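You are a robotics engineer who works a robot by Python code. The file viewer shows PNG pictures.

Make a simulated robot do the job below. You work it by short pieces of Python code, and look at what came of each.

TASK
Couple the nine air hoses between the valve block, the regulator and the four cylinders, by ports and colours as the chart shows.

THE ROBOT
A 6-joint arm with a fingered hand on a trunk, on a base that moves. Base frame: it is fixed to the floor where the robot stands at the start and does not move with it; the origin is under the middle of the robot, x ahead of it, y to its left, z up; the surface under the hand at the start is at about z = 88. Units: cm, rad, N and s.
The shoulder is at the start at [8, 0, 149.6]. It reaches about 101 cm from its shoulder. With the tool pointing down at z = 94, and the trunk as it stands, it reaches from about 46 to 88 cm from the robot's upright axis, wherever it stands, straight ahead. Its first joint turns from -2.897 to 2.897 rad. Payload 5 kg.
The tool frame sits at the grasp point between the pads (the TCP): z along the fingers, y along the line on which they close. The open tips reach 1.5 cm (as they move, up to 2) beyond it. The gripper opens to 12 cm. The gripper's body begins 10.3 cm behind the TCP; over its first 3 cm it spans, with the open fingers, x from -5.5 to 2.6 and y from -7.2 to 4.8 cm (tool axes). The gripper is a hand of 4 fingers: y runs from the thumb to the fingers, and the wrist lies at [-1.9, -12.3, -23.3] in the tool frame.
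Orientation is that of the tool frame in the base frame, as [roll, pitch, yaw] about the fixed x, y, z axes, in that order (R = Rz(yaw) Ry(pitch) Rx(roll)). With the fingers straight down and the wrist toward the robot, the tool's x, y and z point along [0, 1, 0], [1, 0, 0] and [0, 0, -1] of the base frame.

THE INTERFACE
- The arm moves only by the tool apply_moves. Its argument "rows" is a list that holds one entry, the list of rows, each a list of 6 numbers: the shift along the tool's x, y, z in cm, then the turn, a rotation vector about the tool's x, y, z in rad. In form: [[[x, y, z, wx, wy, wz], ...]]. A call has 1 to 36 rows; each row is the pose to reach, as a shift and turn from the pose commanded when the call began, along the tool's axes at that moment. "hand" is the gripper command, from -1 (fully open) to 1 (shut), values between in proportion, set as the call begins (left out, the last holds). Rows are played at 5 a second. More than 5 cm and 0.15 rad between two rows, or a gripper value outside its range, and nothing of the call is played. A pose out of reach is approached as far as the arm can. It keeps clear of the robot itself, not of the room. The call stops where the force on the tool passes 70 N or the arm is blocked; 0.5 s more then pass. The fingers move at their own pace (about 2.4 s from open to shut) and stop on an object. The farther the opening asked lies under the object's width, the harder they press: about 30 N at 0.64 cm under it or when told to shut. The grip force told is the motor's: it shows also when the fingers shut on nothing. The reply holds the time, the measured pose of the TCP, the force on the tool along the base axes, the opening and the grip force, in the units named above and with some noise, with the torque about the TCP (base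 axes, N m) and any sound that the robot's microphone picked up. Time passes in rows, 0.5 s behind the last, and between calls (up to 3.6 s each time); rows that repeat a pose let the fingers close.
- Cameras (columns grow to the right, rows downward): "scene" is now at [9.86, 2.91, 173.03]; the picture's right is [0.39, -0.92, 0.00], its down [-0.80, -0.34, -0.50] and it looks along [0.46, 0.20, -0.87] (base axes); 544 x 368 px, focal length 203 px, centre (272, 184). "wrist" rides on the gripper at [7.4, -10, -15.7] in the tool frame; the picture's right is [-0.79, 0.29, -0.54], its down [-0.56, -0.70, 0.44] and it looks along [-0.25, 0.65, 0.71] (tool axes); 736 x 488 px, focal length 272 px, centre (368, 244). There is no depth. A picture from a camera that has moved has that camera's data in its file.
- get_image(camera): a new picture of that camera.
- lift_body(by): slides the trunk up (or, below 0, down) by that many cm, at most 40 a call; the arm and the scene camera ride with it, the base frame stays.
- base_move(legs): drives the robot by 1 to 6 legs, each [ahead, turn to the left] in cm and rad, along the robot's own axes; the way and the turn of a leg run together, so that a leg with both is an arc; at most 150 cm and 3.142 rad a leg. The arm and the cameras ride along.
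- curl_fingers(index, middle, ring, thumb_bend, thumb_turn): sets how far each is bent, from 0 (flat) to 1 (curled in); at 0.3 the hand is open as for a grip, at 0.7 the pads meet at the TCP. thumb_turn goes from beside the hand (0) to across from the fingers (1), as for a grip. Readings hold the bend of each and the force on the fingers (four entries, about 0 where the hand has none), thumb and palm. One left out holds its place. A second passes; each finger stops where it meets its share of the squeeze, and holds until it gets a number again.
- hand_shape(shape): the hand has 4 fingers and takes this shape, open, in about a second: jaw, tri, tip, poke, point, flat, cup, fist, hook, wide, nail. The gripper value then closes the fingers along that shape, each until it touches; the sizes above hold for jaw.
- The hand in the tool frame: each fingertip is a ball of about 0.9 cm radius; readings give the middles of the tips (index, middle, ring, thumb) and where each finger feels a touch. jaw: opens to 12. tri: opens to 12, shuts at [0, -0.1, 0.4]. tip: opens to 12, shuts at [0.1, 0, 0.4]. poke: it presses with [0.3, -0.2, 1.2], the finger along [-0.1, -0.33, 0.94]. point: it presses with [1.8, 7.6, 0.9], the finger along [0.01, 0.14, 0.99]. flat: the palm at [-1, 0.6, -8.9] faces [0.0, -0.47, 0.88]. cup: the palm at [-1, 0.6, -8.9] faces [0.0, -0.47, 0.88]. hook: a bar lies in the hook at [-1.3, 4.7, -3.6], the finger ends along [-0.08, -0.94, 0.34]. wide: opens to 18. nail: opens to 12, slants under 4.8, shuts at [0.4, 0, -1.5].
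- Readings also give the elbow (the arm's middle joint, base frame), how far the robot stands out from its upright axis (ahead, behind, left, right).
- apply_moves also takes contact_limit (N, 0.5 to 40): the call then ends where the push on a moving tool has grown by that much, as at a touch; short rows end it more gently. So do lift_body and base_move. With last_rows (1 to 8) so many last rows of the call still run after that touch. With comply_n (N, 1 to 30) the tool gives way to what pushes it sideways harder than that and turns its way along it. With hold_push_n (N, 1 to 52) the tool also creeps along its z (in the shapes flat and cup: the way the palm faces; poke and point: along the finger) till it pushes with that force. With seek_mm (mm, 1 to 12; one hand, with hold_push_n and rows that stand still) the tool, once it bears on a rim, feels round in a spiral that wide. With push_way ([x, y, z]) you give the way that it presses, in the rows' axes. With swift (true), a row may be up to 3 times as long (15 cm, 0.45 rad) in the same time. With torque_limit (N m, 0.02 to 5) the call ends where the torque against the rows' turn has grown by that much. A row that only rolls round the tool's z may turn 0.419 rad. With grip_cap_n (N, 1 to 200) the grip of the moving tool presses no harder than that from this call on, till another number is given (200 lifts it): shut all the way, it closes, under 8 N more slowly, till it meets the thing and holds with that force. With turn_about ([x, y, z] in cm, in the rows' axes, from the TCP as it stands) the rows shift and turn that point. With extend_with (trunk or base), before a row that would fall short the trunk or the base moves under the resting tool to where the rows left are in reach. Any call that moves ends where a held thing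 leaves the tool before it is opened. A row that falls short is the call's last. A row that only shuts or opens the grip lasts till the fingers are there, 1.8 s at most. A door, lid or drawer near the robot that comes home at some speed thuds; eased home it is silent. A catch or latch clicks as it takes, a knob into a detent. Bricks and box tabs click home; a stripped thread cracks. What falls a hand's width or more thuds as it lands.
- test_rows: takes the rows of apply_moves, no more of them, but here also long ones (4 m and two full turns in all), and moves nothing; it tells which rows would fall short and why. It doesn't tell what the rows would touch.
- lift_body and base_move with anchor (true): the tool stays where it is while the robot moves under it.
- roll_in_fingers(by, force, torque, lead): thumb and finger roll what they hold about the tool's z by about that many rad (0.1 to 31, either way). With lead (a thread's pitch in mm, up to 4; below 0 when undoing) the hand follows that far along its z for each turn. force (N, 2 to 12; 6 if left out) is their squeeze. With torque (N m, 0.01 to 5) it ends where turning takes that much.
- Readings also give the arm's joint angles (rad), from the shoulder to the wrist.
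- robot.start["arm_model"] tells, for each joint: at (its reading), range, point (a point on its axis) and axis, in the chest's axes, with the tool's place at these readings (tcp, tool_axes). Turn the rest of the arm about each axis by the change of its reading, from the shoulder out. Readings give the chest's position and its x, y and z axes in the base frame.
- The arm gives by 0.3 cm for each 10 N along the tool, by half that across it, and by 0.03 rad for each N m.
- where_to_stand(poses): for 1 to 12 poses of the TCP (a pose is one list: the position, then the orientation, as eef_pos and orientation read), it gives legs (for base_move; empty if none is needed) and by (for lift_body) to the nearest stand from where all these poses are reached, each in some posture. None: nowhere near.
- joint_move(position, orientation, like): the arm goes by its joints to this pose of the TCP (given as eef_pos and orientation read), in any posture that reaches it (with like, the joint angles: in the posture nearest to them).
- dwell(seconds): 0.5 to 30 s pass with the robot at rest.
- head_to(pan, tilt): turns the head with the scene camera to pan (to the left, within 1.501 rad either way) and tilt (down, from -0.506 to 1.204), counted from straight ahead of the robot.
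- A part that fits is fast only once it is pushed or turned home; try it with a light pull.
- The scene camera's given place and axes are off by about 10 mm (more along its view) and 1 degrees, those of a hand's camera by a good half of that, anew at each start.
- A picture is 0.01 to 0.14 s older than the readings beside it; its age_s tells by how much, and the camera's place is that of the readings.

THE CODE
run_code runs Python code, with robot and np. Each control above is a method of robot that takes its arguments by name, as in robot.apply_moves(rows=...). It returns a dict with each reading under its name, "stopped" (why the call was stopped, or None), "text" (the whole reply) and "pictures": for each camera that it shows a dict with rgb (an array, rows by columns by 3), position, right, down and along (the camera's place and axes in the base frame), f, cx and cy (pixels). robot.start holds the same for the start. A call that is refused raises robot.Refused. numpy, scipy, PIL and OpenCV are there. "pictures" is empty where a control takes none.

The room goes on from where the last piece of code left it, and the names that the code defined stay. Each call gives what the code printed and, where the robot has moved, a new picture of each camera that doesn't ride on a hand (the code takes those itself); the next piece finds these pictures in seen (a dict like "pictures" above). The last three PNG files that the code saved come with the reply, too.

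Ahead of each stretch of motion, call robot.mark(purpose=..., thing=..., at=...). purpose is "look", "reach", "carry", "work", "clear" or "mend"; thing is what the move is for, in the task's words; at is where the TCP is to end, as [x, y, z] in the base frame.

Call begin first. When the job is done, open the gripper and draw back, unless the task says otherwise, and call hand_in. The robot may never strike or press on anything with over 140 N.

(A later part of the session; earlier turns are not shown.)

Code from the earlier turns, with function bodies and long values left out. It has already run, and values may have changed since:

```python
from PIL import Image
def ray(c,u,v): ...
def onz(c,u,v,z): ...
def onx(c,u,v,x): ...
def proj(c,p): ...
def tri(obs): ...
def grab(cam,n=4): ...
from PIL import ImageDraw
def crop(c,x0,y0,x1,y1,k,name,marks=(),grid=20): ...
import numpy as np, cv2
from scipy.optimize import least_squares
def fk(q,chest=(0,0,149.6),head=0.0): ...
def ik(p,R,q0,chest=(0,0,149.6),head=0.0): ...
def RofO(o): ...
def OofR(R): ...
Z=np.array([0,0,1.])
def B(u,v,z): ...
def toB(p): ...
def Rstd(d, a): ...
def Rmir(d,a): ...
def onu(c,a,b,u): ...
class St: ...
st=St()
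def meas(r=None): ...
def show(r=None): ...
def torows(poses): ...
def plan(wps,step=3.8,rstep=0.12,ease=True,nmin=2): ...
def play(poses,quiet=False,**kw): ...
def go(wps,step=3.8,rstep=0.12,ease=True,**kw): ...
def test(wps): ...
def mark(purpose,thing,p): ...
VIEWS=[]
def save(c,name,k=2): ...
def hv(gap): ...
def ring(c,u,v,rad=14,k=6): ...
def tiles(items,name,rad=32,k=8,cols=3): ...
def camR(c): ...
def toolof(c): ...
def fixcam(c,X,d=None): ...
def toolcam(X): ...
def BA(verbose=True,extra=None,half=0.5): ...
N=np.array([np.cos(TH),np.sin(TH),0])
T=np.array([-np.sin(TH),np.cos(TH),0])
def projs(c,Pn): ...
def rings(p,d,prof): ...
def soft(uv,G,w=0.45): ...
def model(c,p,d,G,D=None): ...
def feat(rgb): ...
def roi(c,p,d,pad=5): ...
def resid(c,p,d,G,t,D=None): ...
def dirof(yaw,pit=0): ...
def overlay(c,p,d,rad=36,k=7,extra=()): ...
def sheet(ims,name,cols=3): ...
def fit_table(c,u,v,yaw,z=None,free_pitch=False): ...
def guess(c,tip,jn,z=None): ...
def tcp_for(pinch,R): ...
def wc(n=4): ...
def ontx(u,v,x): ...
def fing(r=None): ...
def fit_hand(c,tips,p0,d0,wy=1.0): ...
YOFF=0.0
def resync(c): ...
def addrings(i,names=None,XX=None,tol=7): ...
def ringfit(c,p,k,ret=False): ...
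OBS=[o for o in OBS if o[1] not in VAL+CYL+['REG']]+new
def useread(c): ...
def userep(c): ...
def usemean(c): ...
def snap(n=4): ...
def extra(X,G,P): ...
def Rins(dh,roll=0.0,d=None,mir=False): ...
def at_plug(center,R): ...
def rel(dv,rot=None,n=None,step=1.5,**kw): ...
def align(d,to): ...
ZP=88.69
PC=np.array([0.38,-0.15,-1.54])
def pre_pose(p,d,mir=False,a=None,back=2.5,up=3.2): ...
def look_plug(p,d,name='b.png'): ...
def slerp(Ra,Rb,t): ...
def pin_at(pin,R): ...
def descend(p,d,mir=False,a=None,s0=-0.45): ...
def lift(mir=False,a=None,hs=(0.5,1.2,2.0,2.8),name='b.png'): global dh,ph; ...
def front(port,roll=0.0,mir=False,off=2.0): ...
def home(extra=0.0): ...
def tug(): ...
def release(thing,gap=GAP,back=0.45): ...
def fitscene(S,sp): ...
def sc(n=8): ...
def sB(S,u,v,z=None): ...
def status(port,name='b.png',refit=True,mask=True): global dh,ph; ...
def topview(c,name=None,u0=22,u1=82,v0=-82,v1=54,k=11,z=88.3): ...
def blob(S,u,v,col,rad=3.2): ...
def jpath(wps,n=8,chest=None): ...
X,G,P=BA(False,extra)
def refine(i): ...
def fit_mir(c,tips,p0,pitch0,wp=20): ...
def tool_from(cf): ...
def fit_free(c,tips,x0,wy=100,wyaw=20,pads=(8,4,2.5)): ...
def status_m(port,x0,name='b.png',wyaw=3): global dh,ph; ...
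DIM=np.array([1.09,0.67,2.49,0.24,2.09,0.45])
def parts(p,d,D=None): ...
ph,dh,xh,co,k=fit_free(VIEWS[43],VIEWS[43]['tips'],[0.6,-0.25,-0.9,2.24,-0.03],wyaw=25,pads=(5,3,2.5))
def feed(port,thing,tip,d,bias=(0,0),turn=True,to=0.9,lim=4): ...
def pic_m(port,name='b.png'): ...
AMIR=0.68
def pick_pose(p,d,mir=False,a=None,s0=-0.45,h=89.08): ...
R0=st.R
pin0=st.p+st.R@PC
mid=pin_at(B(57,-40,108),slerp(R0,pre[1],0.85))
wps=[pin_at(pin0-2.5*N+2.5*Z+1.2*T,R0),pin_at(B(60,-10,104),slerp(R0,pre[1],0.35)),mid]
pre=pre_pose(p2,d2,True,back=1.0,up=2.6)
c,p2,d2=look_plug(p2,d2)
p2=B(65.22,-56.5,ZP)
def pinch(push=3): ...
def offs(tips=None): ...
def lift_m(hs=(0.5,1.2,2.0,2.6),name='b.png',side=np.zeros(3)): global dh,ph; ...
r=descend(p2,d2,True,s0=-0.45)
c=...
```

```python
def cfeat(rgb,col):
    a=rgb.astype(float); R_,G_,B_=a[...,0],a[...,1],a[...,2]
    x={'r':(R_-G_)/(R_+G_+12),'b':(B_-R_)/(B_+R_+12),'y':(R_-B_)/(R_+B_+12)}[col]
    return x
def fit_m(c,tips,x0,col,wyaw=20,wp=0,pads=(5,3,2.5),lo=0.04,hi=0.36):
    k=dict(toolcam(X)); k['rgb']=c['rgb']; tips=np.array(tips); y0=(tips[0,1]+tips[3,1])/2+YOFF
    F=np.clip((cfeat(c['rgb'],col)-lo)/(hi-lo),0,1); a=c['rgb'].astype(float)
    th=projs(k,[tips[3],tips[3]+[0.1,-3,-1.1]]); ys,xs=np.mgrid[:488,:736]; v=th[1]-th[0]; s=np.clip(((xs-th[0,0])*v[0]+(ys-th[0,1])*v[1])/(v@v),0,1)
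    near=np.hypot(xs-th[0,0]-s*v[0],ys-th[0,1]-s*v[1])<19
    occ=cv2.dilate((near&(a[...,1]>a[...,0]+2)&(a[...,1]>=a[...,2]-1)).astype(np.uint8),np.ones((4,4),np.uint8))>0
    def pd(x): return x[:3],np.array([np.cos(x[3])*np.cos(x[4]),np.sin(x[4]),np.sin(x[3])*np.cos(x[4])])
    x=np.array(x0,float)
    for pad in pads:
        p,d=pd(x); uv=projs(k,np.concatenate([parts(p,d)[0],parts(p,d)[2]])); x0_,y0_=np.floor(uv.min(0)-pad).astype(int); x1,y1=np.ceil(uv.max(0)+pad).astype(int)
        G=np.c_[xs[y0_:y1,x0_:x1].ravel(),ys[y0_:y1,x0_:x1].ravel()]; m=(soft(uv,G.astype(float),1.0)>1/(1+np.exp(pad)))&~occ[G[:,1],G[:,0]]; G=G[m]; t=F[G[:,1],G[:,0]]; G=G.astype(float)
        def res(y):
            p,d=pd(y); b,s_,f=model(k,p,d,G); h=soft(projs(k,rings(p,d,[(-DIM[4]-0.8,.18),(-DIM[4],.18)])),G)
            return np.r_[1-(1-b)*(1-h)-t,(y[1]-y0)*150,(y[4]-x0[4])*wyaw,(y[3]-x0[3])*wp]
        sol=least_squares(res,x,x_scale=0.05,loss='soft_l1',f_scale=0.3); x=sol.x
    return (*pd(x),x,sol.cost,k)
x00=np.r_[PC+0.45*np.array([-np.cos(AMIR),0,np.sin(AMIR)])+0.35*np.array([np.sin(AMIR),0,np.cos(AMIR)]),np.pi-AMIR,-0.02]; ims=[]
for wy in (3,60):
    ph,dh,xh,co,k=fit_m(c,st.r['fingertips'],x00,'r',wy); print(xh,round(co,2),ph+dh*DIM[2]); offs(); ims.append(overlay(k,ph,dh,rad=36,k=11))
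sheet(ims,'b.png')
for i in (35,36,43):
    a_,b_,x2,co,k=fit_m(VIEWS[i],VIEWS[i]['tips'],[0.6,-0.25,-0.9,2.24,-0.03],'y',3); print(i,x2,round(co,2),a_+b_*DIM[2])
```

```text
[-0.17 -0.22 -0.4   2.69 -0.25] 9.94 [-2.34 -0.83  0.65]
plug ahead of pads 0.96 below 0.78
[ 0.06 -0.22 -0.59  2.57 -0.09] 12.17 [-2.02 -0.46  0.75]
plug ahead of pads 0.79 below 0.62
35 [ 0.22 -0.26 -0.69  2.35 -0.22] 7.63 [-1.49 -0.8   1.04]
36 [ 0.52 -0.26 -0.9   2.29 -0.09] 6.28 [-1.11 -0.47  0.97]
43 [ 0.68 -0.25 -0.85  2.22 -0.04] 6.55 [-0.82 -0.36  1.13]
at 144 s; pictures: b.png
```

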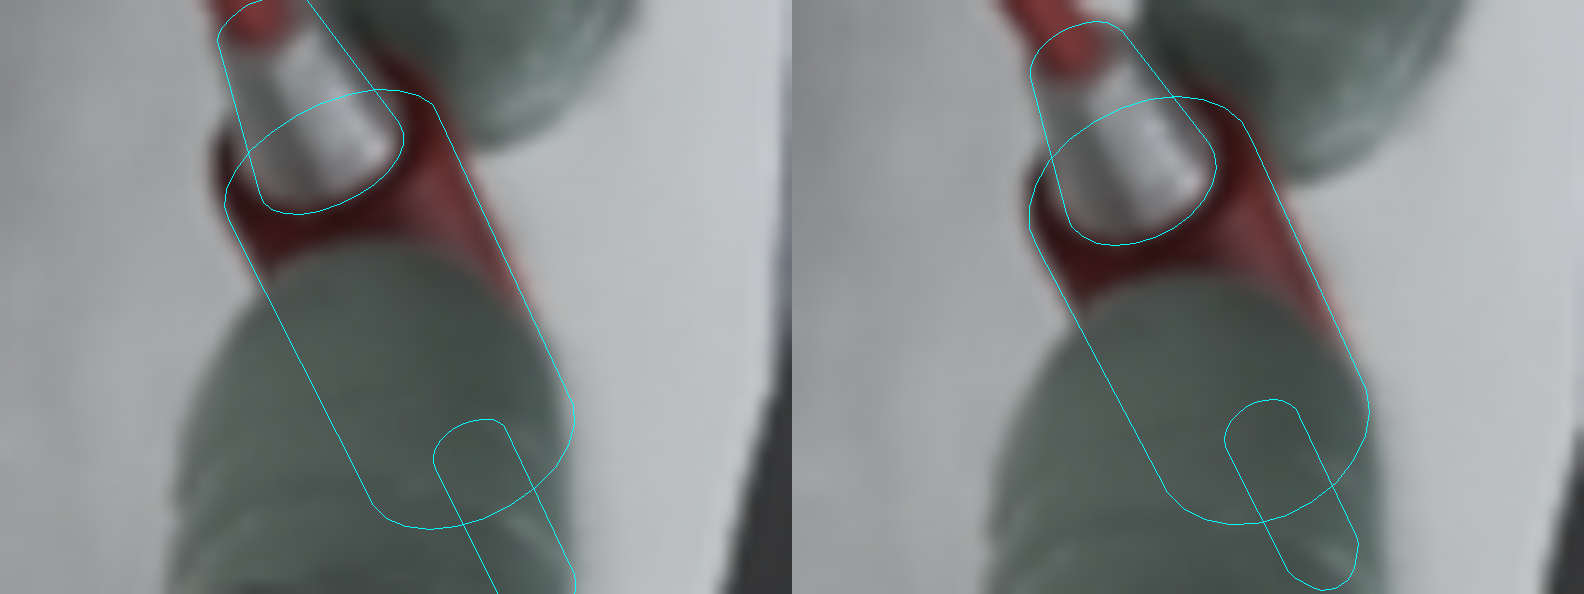

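```python
import inspect
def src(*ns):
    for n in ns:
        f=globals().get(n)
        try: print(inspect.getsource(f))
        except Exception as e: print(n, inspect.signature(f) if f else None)
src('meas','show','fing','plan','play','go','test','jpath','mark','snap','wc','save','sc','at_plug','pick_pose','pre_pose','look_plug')
```

```text
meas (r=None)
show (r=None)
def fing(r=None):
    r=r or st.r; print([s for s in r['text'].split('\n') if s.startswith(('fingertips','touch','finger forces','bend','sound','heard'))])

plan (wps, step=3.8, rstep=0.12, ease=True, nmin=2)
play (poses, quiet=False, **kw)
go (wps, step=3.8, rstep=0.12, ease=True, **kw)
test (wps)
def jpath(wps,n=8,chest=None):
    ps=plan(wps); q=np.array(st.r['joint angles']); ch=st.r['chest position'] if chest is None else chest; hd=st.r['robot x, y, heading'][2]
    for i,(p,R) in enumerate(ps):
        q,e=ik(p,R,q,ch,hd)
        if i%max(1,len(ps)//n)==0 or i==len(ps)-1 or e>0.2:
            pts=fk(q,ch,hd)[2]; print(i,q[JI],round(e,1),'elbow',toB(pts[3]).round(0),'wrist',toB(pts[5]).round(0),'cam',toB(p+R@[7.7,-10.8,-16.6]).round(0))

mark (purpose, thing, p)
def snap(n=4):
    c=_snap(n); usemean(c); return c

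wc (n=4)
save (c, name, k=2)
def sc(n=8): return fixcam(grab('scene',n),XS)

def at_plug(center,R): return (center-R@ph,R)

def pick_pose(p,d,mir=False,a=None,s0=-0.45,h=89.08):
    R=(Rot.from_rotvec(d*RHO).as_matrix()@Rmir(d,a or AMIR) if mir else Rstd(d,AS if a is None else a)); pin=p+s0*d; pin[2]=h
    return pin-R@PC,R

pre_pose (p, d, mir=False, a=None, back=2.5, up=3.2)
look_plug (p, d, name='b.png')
at 144 s; pictures: none, as the robot has not moved
```

```python
S=sc(); save(S,'a.png',2); c=snap(); save(c,'b.png',2); topview(S,'c.png')
print(toB(meas()[0]), st.r['joint angles'], st.r['chest position'])
```

```text
[ 64.2  -57.18  90.29] [0.147, 0.606, 0.0, 1.077, -0.398, -0.782, -0.377] [0.02, -0.05, 139.75]
at 144 s; pictures: a.png, b.png, c.png
```

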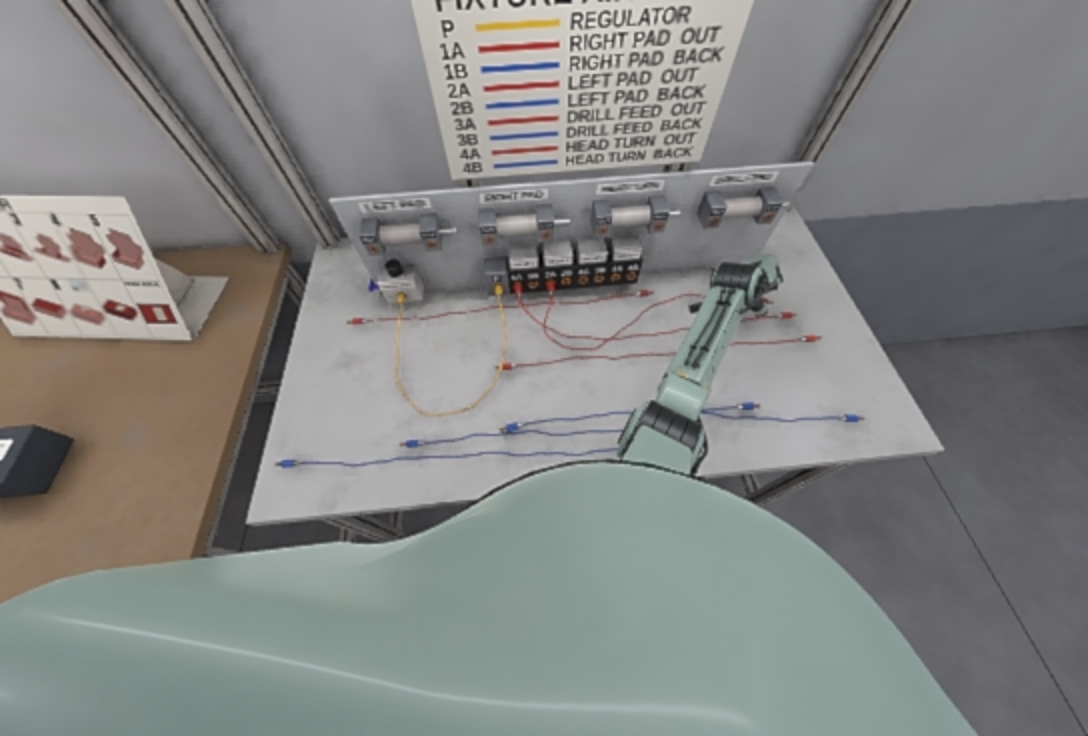

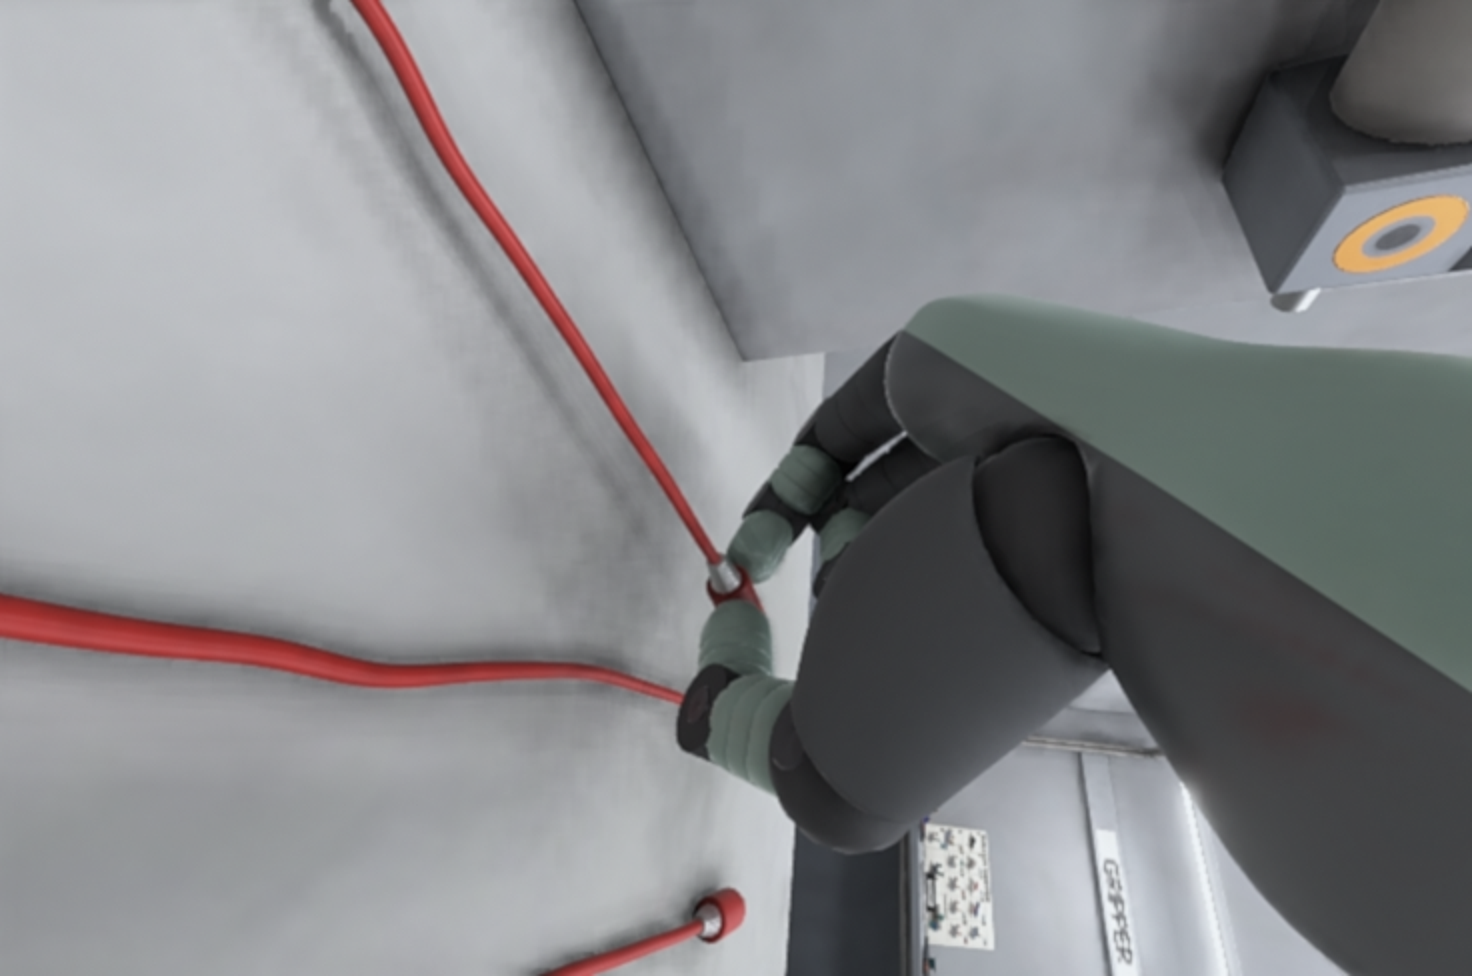

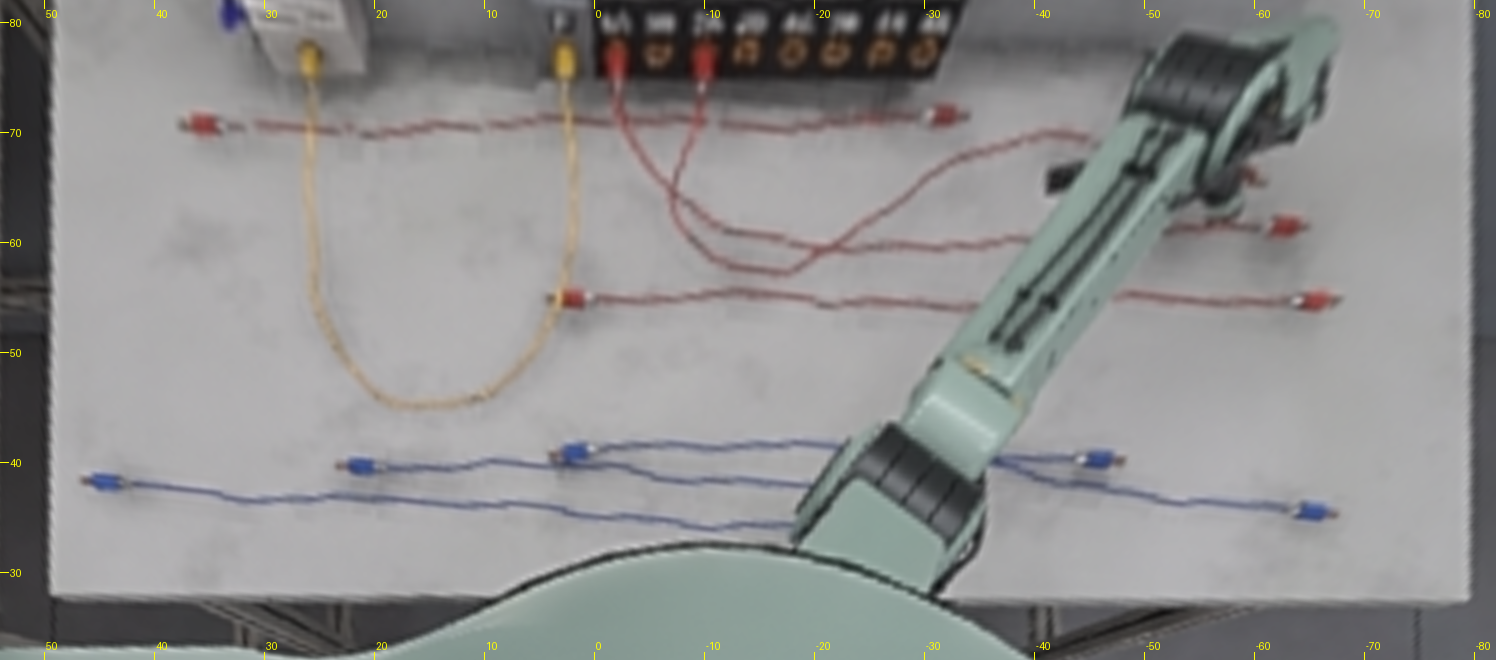

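```python
st.p,st.R=meas()
ph=np.array([0.14,-0.22,-0.67]); pa,ya=2.54,-0.04; dh=np.array([np.cos(pa)*np.cos(ya),np.sin(ya),np.sin(pa)*np.cos(ya)])
pf,Rf=front('LPo',roll=0.1,mir=True,off=2.6)
R0=st.R
wps=[at_plug(B(58,-52,95),slerp(R0,Rf,0.12)),at_plug(B(51,-35,106),slerp(R0,Rf,0.4)),at_plug(B(49,-10,113),slerp(R0,Rf,0.72)),at_plug(B(55,16,111),slerp(R0,Rf,0.97)),(pf-4*N,Rf),(pf,Rf)]
print(toB(pf)); jpath(wps,10); print(len(plan(wps)))
print(robot.start['arm_model'])
```

```text
[ 68.41  25.49 106.84]
0 [ 0.16  0.56  1.18 -0.33 -0.82 -0.46] 0.0 elbow [ 27. -19. 107.] wrist [ 54. -40. 109.] cam [ 57. -38.  98.]
2 [ 0.22  0.4   1.53 -0.06 -0.98 -0.79] 0.0 elbow [ 22. -17. 104.] wrist [ 47. -39. 112.] cam [ 49. -36. 101.]
4 [ 0.26  0.3   1.83  0.16 -1.19 -1.02] 0.0 elbow [ 18. -15. 102.] wrist [ 41. -36. 117.] cam [ 43. -32. 106.]
6 [ 0.28  0.24  2.05  0.32 -1.4  -1.14] 0.0 elbow [ 17. -13. 101.] wrist [ 37. -33. 121.] cam [ 38. -29. 110.]
8 [ 0.28  0.22  2.23  0.46 -1.59 -1.2 ] 0.0 elbow [ 16. -13. 101.] wrist [ 34. -30. 124.] cam [ 34. -26. 113.]
10 [ 0.23  0.21  2.36  0.57 -1.74 -1.21] 0.0 elbow [ 16. -12. 101.] wrist [ 32. -26. 127.] cam [ 32. -22. 116.]
12 [ 0.15  0.22  2.47  0.66 -1.87 -1.17] 0.0 elbow [ 17. -11. 101.] wrist [ 32. -23. 130.] cam [ 31. -18. 119.]
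14 [ 0.04  0.23  2.54  0.73 -1.95 -1.12] 0.0 elbow [ 18. -11. 101.] wrist [ 32. -19. 131.] cam [ 30. -14. 120.]
16 [-0.12  0.23  2.57  0.75 -1.97 -1.1 ] 0.2 elbow [ 19.  -9. 101.] wrist [ 33. -14. 132.] cam [ 30. -10. 121.]
18 [-0.33  0.22  2.55  0.68 -1.94 -1.09] 0.0 elbow [ 20.  -6. 101.] wrist [ 35.  -9. 131.] cam [ 32.  -5. 120.]
20 [-0.51  0.25  2.46  0.63 -1.88 -1.1 ] 0.0 elbow [ 21.  -4. 101.] wrist [ 38.  -4. 131.] cam [ 35.  -0. 120.]
22 [-0.65  0.31  2.31  0.62 -1.8  -1.15] 0.0 elbow [ 23.  -1. 102.] wrist [ 43.   2. 130.] cam [ 39.   4. 119.]
24 [-0.77  0.36  2.13  0.55 -1.67 -1.19] 0.0 elbow [ 24.   1. 103.] wrist [ 47.   7. 128.] cam [ 43.  10. 117.]
26 [-0.81  0.46  1.88  0.55 -1.54 -1.27] 0.0 elbow [ 27.   3. 105.] wrist [ 53.  11. 126.] cam [ 49.  13. 115.]
28 [-0.78  0.53  1.74  0.57 -1.5  -1.31] 0.0 elbow [ 30.   3. 107.] wrist [ 57.  11. 126.] cam [ 53.  13. 115.]
29
{'at': [0.00367, 0.69272, 0.0, 1.85598, 0.00227, -1.90293, -0.00209], 'range': [[-2.86234, 2.86234], [-1.15192, 2.16421], [0.0, 0.0], [0.03491, 2.56563], [-2.86234, 2.86234], [-2.00713, 2.00713], [-3.00197, 3.00197]], 'point': [[7.98, 0.0, 10.51], [7.98, 0.0, 0.01], [15.78, -0.03, -9.39], [36.97, -0.11, -28.84], [46.25, -0.14, -21.99], [59.16, -0.19, -2.82], [63.38, -0.19, -8.41]], 'axis': [[0.0001, 0.0, -1.0], [-0.0037, -1.0, 0.0], [0.0, 0.0, 0.0], [-0.0037, -1.0, 0.0], [0.5586, -0.0021, 0.8294], [-0.0018, -1.0, -0.0013], [0.602, 0.0, -0.7985]], 'slides': [False, False, False, False, False, False, False], 'tcp': [71.46, 1.75, -26.11], 'tool_axes': [[0.0001, 1.0, 0.0], [1.0, -0.0001, 0.0002], [0.0002, 0.0, -1.0]]}
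at 144 s; pictures: none, as the robot has not moved
```

```python
wps=[at_plug(B(59,-52,95),slerp(R0,Rf,0.12)),at_plug(B(54,-35,104),slerp(R0,Rf,0.4)),at_plug(B(53,-10,109),slerp(R0,Rf,0.72)),at_plug(B(57,16,109),slerp(R0,Rf,0.97)),(pf-4*N,Rf),(pf,Rf)]
mark('carry','2A hose to LEFT PAD OUT',pf)
r=go(wps,step=3.6); fing()
c=snap(6); save(c,'b.png',2); S=sc(); save(S,'a.png',2)
```

```text
t 149.9 B [ 68.63  25.16 107.3 ] err [ 0.22 -0.34  0.46] rot 0.007 F [ 0.42 -0.69  0.  ] gap 0.58 ff 6.3 stop None {}
['bend: [0.75, 1.0, 1.0, 0.48, 1.0]', 'finger forces: [6.8, 0.0, 0.0, 0.1, 6.6, 0.1]', 'fingertips: [[0.5, 1.14, -1.36], [-1.07, -0.33, -6.98], [-3.33, -0.51, -7.76], [0.2, -1.72, -1.65]]', 'touch: [[0.02, 0.39, -0.89], -, -, [0.15, -1.0, -1.14]]']
at 150 s; pictures: scene, b.png, a.png
```

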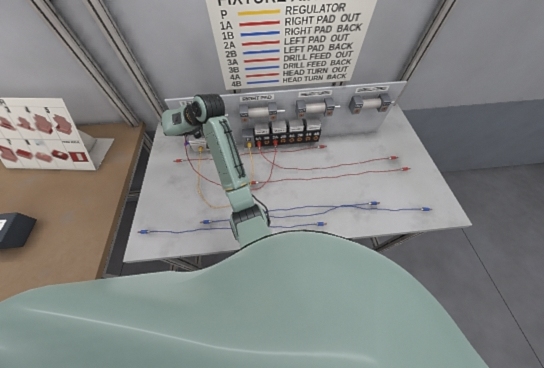

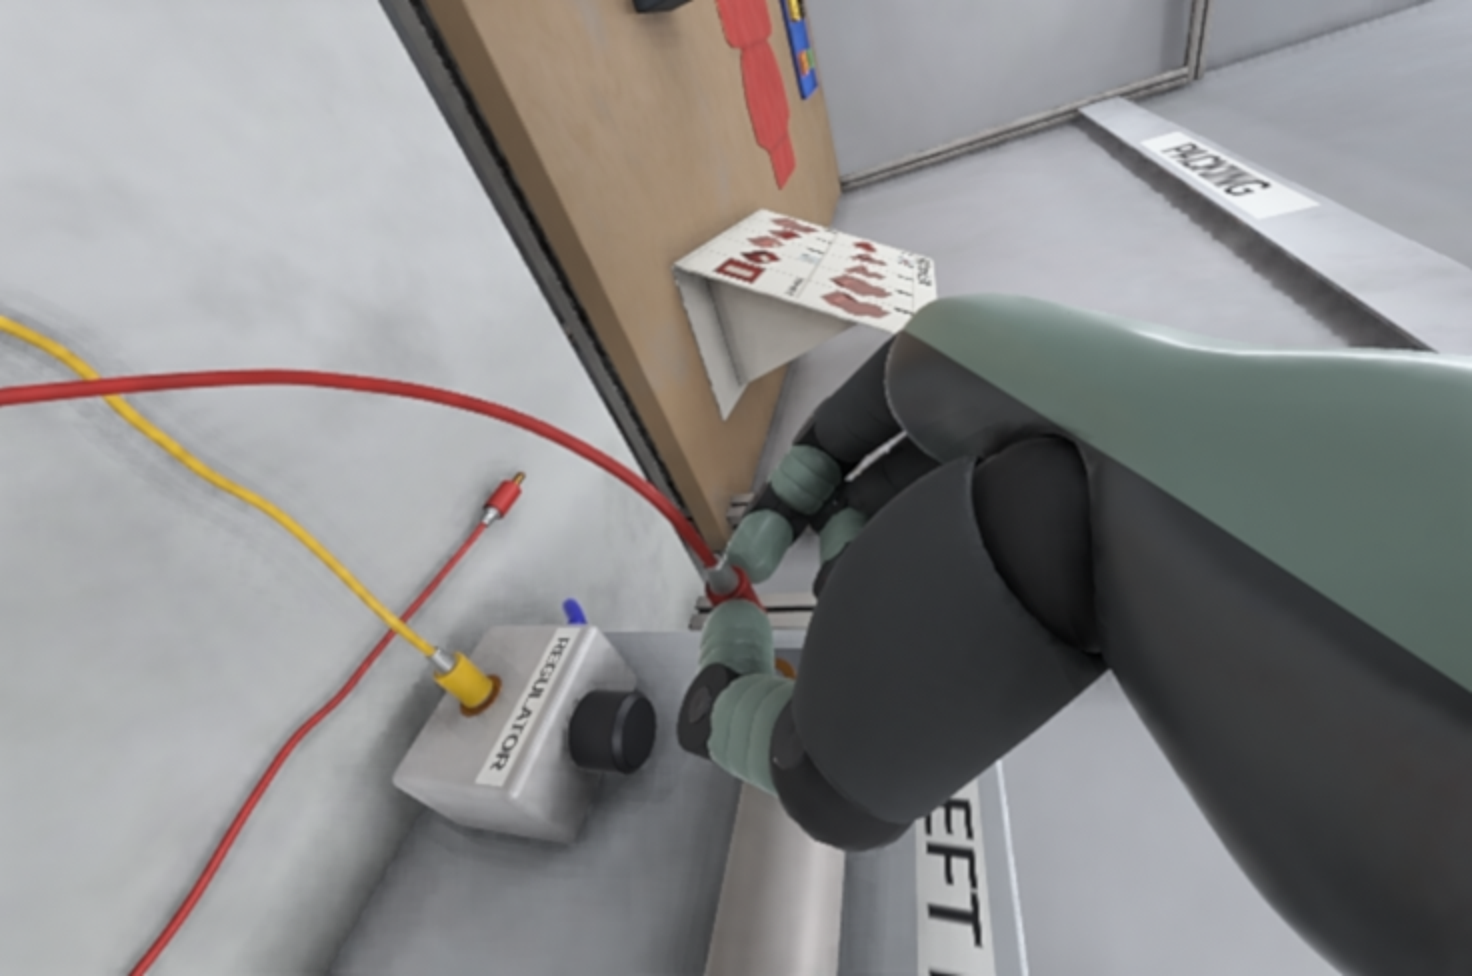

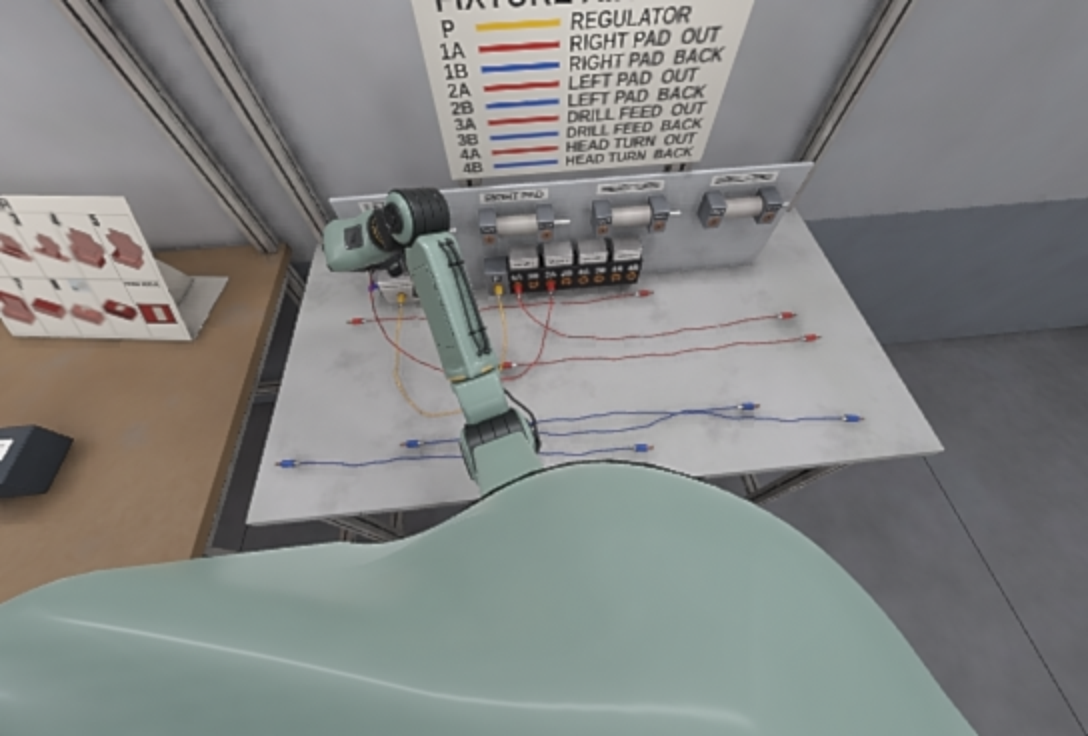

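```python
c=snap(8); print(toB(meas()[0]),toB(st.p)); cf=fixcam(c,X); tp,tR=toolof(c); print(toB(tp))
ims=[]
for wy in (3,60,200):
    x0=np.array([0.14,-0.22,-0.67,2.54,-0.04]); p_,d_,xh,co,k=fit_m(c,st.r['fingertips'],x0,'r',wyaw=wy)
    tip=tp+tR@(p_+d_*DIM[2]); print(wy,xh,round(co,1),'tip-port',toB(tip-P['LPo']),'dir',toB(tR@d_))
    ims.append(overlay(cf,tp+tR@p_,tR@d_,rad=50,k=8,extra=list(rings(P['LPo'],N,[(0,1.24)])[::1])))
sheet(ims,'b.png'); crop(c,330,250,420,350,10,'c.png')
```

```text
[ 68.63  25.16 107.3 ] [ 68.41  25.49 106.84]
[ 68.69  25.32 107.32]
3 [ 0.05 -0.24 -0.62  2.65 -0.08] 6.4 tip-port [-2.22 -0.31  0.73] dir [ 0.99 -0.05  0.1 ]
60 [ 0.1  -0.24 -0.65  2.62 -0.04] 6.5 tip-port [-2.28 -0.22  0.67] dir [ 1.   -0.01  0.07]
200 [ 0.11 -0.24 -0.66  2.62 -0.04] 6.5 tip-port [-2.29 -0.21  0.67] dir [ 1.   -0.01  0.07]
at 150 s; pictures: c.png
```

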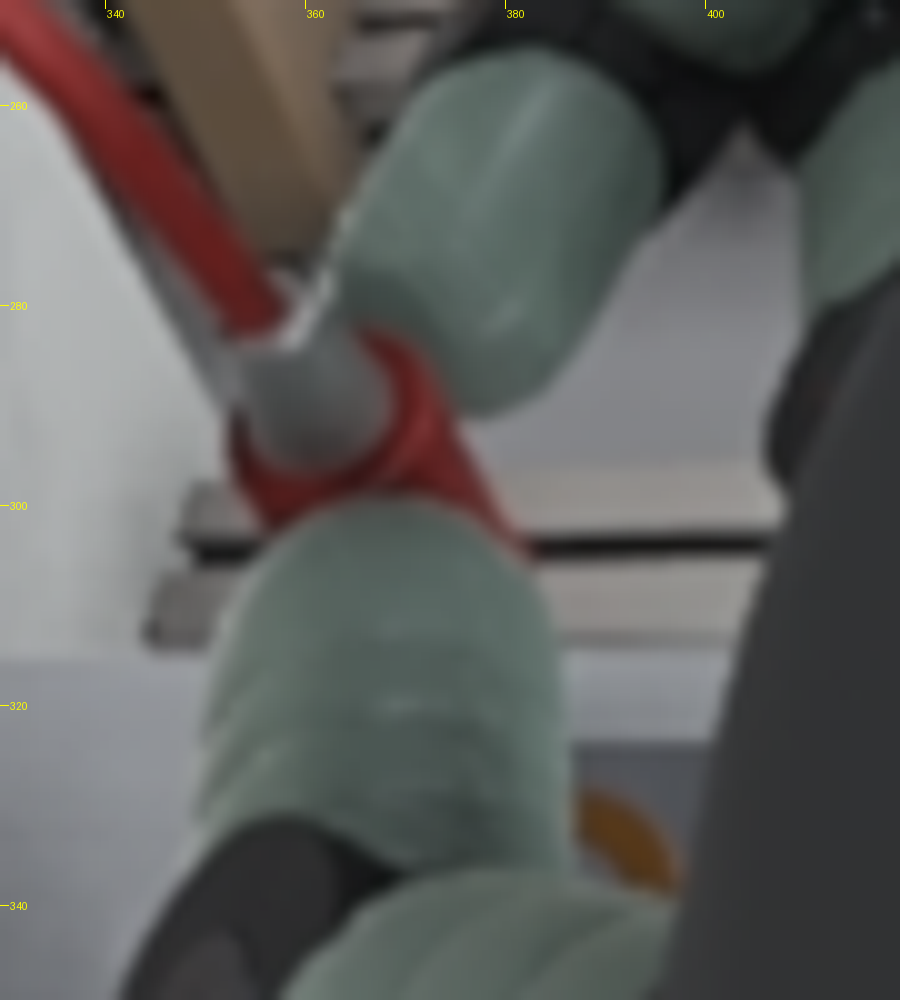

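View /tmp/b.png

```text
The path /tmp/b.png does not exist. Please provide a valid path.
```

```python
import os; print(os.getcwd())
im=overlay(cf,tp+tR@p_,tR@d_,rad=50,k=10,extra=list(rings(P['LPo'],N,[(0,1.24)])[::1])); print(type(im),im.size); im.save('a.png')
```

```text
/workdir/runs/start0
<class 'PIL.Image.Image'> (1000, 750)
at 150 s; pictures: a.png
```

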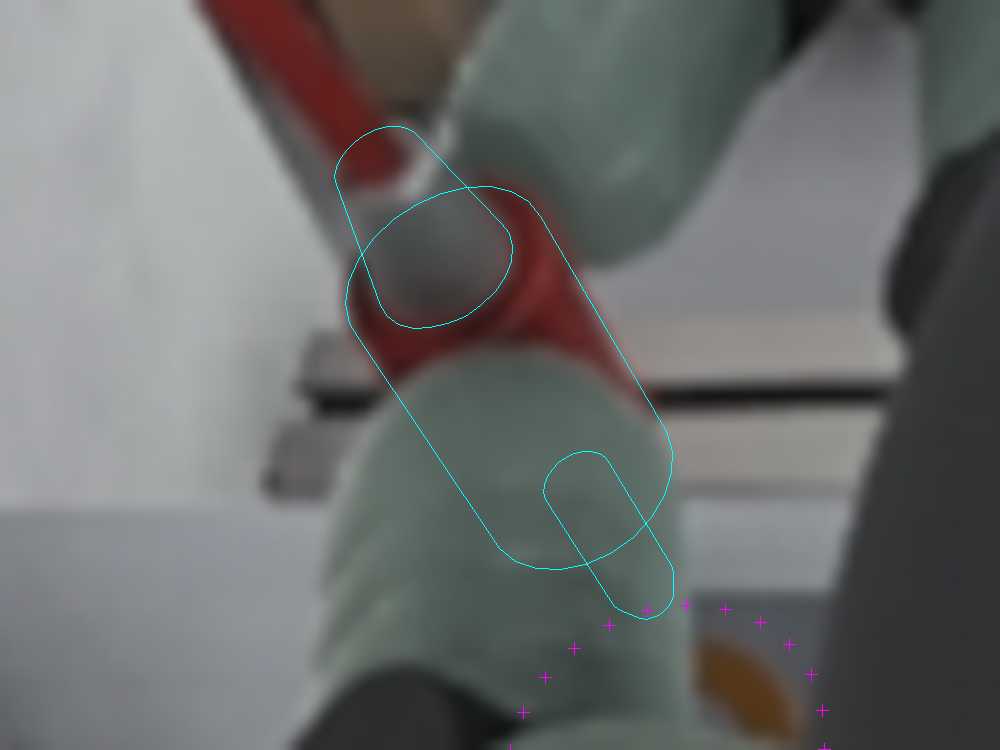

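```python
def ringpic(cf,port,r=1.04,rad=22,k=16):
    uv=projs(cf,[P[port]])[0]; x0,y0=int(uv[0])-rad,int(uv[1])-rad
    im=Image.fromarray(cf['rgb']).crop((x0,y0,x0+2*rad,y0+2*rad)).resize((2*rad*k,2*rad*k),Image.BICUBIC); d=ImageDraw.Draw(im)
    for q in projs(cf,rings(P[port],N,[(0,r)])):
        X_,Y_=(q[0]-x0+.5)*k,(q[1]-y0+.5)*k; d.line([X_-3,Y_,X_+3,Y_],fill=(0,255,255)); d.line([X_,Y_-3,X_,Y_+3],fill=(0,255,255))
    return im
a,b=ringpic(cf,'LPo'),ringpic(cf,'REG'); W=Image.new('RGB',(a.size[0]*2,a.size[1])); W.paste(a,(0,0)); W.paste(b,(a.size[0],0)); W.save('a.png')
print([(o[0],o[1]) for o in OBS if o[1]=='LPo']); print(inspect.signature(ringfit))
```

```text
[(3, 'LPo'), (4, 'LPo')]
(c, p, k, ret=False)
at 150 s; pictures: a.png
```

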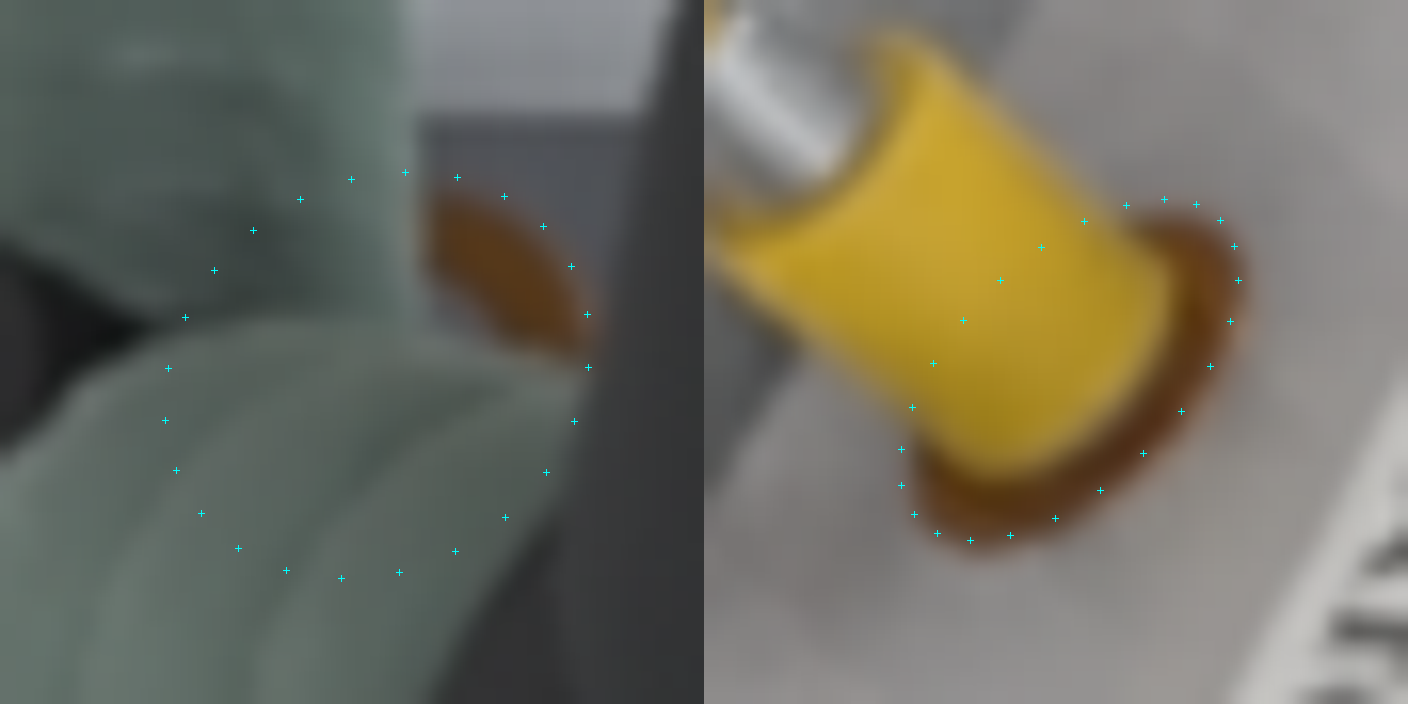

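```python
ph,dh=p_.copy(),d_.copy(); tip=tp+tR@(ph+dh*DIM[2])
dep=feed('LPo','2A hose into LEFT PAD OUT',tip,tR@dh,bias=(-0.06,0.03)); fing()
c=snap(6); cf=fixcam(c,X); tp,tR=toolof(c)
p_,d_,xh2,co,k=fit_m(c,st.r['fingertips'],xh,'r',wyaw=60); tip=tp+tR@(p_+d_*DIM[2]); print(xh2,round(co,1),'tip-port',toB(tip-P['LPo']),'dir',toB(tR@d_))
overlay(cf,tp+tR@p_,tR@d_,rad=50,k=10,extra=list(rings(P['LPo'],N,[(0,1.04)]))).save('a.png')
```

```text
t 152.3 B [ 71.62  25.38 106.6 ] err [-0.15  0.09 -0.21] rot 0.010 F [-4.3  -0.16  0.3 ] gap 0.62 ff 13.4 stop None {}
depth 0.75
['bend: [0.75, 1.0, 1.0, 0.48, 1.0]', 'finger forces: [9.1, 0.0, 0.0, 0.0, 9.4, 0.0]', 'fingertips: [[0.47, 1.02, -1.5], [-1.07, -0.33, -6.98], [-3.33, -0.51, -7.76], [0.2, -1.72, -1.65]]', 'touch: [[0.06, 0.38, -0.85], -, -, [-0.11, -1.09, -0.75]]']
[ 0.28 -0.3  -0.71  2.77 -0.04] 9.0 tip-port [ 0.67 -0.15  0.24] dir [ 0.99 -0.03  0.16]
at 152 s; pictures: scene, a.png
```

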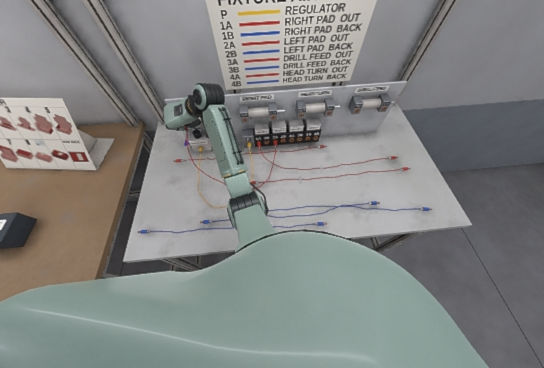

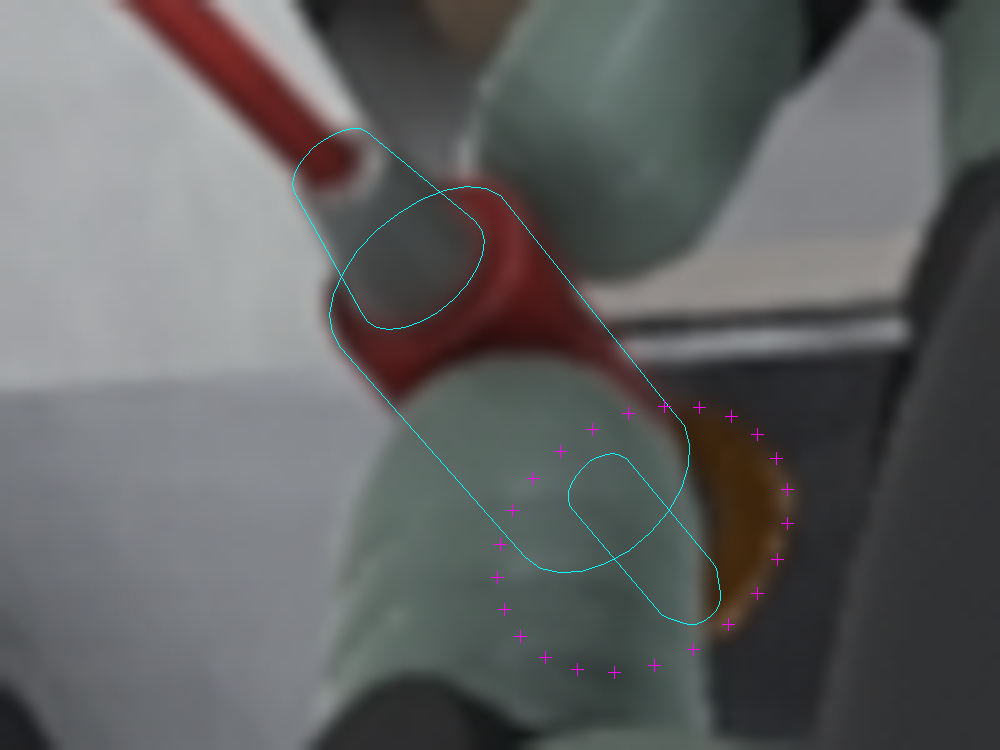

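```python
import dis,io,contextlib
def brief(f):
    out=[]
    for i in dis.get_instructions(f):
        if i.opname in('RESUME','PRECALL','PUSH_NULL','CACHE','POP_TOP','COPY_FREE_VARS','MAKE_CELL'): continue
        a=i.argrepr if 'code object' not in i.argrepr else '{'+brief(i.argval)+'}'
        out.append({'STORE_FAST':'=>','STORE_ATTR':'=>.','STORE_GLOBAL':'=>','STORE_DEREF':'=>','LOAD_ATTR':'.','LOAD_METHOD':'.','CALL':'call','BUILD_LIST':'list','BUILD_TUPLE':'tup'}.get(i.opname,'' if i.opname.startswith(('LOAD','BINARY_OP')) else i.opname+':')+a.replace('NULL + ','').replace('NULL|self + ',''))
    return ' '.join(out)
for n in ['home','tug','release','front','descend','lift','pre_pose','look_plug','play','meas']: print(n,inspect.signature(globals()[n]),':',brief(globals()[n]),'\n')
```

```text
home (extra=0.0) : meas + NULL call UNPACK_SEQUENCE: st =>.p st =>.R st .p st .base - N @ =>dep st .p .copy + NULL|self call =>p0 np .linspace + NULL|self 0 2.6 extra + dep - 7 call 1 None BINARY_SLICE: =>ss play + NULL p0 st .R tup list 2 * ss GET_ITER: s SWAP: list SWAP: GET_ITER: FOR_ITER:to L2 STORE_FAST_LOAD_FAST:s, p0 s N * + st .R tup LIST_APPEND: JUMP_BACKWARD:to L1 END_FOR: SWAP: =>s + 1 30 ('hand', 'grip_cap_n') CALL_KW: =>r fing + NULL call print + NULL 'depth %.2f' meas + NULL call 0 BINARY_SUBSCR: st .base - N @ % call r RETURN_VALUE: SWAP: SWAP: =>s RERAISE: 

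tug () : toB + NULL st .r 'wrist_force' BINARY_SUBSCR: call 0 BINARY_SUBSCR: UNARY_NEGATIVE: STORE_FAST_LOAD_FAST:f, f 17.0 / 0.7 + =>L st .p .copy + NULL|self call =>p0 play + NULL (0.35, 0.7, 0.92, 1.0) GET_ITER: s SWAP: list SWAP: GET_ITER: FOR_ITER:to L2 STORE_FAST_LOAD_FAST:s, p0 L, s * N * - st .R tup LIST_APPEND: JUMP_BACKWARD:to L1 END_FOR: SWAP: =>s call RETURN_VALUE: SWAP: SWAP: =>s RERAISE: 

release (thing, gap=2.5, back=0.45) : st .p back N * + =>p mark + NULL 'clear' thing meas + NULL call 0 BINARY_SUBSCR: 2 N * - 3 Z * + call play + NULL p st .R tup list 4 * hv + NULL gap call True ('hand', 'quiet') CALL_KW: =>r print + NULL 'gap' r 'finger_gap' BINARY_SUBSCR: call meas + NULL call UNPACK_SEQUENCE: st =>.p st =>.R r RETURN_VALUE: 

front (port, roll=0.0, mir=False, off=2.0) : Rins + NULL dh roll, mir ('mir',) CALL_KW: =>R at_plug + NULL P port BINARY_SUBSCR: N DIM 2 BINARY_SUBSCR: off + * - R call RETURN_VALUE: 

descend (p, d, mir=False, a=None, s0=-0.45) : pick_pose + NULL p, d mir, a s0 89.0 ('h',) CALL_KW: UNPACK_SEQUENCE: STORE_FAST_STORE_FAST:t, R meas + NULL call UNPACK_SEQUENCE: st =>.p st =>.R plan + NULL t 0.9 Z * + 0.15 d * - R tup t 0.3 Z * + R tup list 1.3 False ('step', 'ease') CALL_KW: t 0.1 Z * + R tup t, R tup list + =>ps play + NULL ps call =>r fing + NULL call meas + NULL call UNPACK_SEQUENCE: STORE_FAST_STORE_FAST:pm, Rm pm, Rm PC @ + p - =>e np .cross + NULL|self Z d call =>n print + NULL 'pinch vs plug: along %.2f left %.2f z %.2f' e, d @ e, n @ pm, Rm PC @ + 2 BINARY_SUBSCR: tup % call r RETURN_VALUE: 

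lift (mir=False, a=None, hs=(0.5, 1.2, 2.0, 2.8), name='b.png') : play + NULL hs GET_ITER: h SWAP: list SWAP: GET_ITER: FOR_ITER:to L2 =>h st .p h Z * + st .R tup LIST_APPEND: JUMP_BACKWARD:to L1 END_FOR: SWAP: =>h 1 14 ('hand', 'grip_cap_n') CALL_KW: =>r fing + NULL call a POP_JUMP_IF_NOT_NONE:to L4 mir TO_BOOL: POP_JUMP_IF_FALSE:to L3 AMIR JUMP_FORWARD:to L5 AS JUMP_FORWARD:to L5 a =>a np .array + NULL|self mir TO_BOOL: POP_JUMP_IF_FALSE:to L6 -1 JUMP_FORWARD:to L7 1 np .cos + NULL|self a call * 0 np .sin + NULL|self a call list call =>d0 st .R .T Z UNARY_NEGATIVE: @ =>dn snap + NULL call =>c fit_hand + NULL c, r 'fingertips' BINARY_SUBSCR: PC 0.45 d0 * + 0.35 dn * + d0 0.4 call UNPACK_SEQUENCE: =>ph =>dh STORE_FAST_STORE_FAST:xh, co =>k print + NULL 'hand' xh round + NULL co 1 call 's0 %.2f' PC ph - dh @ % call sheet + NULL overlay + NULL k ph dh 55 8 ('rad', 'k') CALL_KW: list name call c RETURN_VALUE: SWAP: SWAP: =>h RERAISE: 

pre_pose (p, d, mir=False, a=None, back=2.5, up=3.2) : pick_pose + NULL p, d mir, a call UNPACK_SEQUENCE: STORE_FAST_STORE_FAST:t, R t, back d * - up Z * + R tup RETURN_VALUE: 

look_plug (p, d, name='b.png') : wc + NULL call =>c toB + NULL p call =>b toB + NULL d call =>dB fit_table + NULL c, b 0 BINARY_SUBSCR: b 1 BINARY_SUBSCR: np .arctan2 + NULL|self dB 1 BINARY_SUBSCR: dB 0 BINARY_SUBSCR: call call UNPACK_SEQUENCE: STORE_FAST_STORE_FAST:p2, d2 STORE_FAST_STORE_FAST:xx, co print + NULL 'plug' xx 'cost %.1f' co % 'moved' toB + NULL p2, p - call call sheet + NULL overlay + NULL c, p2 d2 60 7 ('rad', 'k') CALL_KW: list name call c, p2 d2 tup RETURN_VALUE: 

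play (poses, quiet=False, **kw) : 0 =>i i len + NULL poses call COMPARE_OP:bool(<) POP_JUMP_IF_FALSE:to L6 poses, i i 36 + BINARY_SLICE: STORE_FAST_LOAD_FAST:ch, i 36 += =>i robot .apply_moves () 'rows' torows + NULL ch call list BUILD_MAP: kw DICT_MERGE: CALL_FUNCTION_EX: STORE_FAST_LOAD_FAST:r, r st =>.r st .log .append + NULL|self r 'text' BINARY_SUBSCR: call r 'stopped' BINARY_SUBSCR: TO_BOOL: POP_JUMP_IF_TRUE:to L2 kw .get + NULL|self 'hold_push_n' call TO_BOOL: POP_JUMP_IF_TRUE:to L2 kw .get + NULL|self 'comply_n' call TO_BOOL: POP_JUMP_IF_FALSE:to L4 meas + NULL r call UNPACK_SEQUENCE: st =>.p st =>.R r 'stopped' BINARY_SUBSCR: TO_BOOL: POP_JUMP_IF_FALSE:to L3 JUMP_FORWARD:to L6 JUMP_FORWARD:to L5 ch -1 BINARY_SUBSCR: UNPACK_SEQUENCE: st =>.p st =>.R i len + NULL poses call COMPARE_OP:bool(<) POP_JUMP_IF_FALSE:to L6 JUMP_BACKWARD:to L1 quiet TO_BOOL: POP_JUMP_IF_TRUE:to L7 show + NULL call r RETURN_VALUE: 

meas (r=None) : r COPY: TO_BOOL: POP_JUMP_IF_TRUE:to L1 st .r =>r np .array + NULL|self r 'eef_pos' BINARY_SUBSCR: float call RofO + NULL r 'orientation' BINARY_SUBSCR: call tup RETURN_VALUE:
at 152 s; pictures: none, as the robot has not moved
```

```python
st.p,st.R=meas(); dep=(st.p-st.base)@N; p0=st.p.copy()
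ss=np.linspace(0,2.5-dep,7)[1:]
r=play([(p0+0.1*Z+0.05*N,st.R),(p0+0.2*Z+0.1*N,st.R)]+[(p0+0.25*Z+0.04*T+s*N,st.R) for s in ss],hand=1,grip_cap_n=30); fing(); print('depth %.2f'%((meas()[0]-st.base)@N))
c=snap(6); cf=fixcam(c,X); tp,tR=toolof(c)
overlay(cf,P['LPo']-1.2*N,N,rad=50,k=10,extra=list(rings(P['LPo'],N,[(0,1.04)]))).save('a.png')
```

```text
t 154.3 B [ 72.98  25.64 107.16] err [-0.4   0.22  0.31] rot 0.002 F [-14.72  -1.08  -0.5 ] gap 0.41 ff 30.1 stop None {'heard': 'snap'}
['bend: [0.75, 1.0, 1.0, 0.48, 1.0]', 'finger forces: [26.3, 0.1, 0.1, 0.0, 27.5, 0.0]', 'fingertips: [[0.51, 0.92, -1.5], [-1.07, -0.33, -6.98], [-3.33, -0.51, -7.76], [0.48, -1.72, -1.62]]', 'touch: [[0.42, 0.32, -0.66], -, -, [0.08, -1.0, -0.52]]', 'heard: snap']
depth 2.10
at 154 s; pictures: scene, a.png
```

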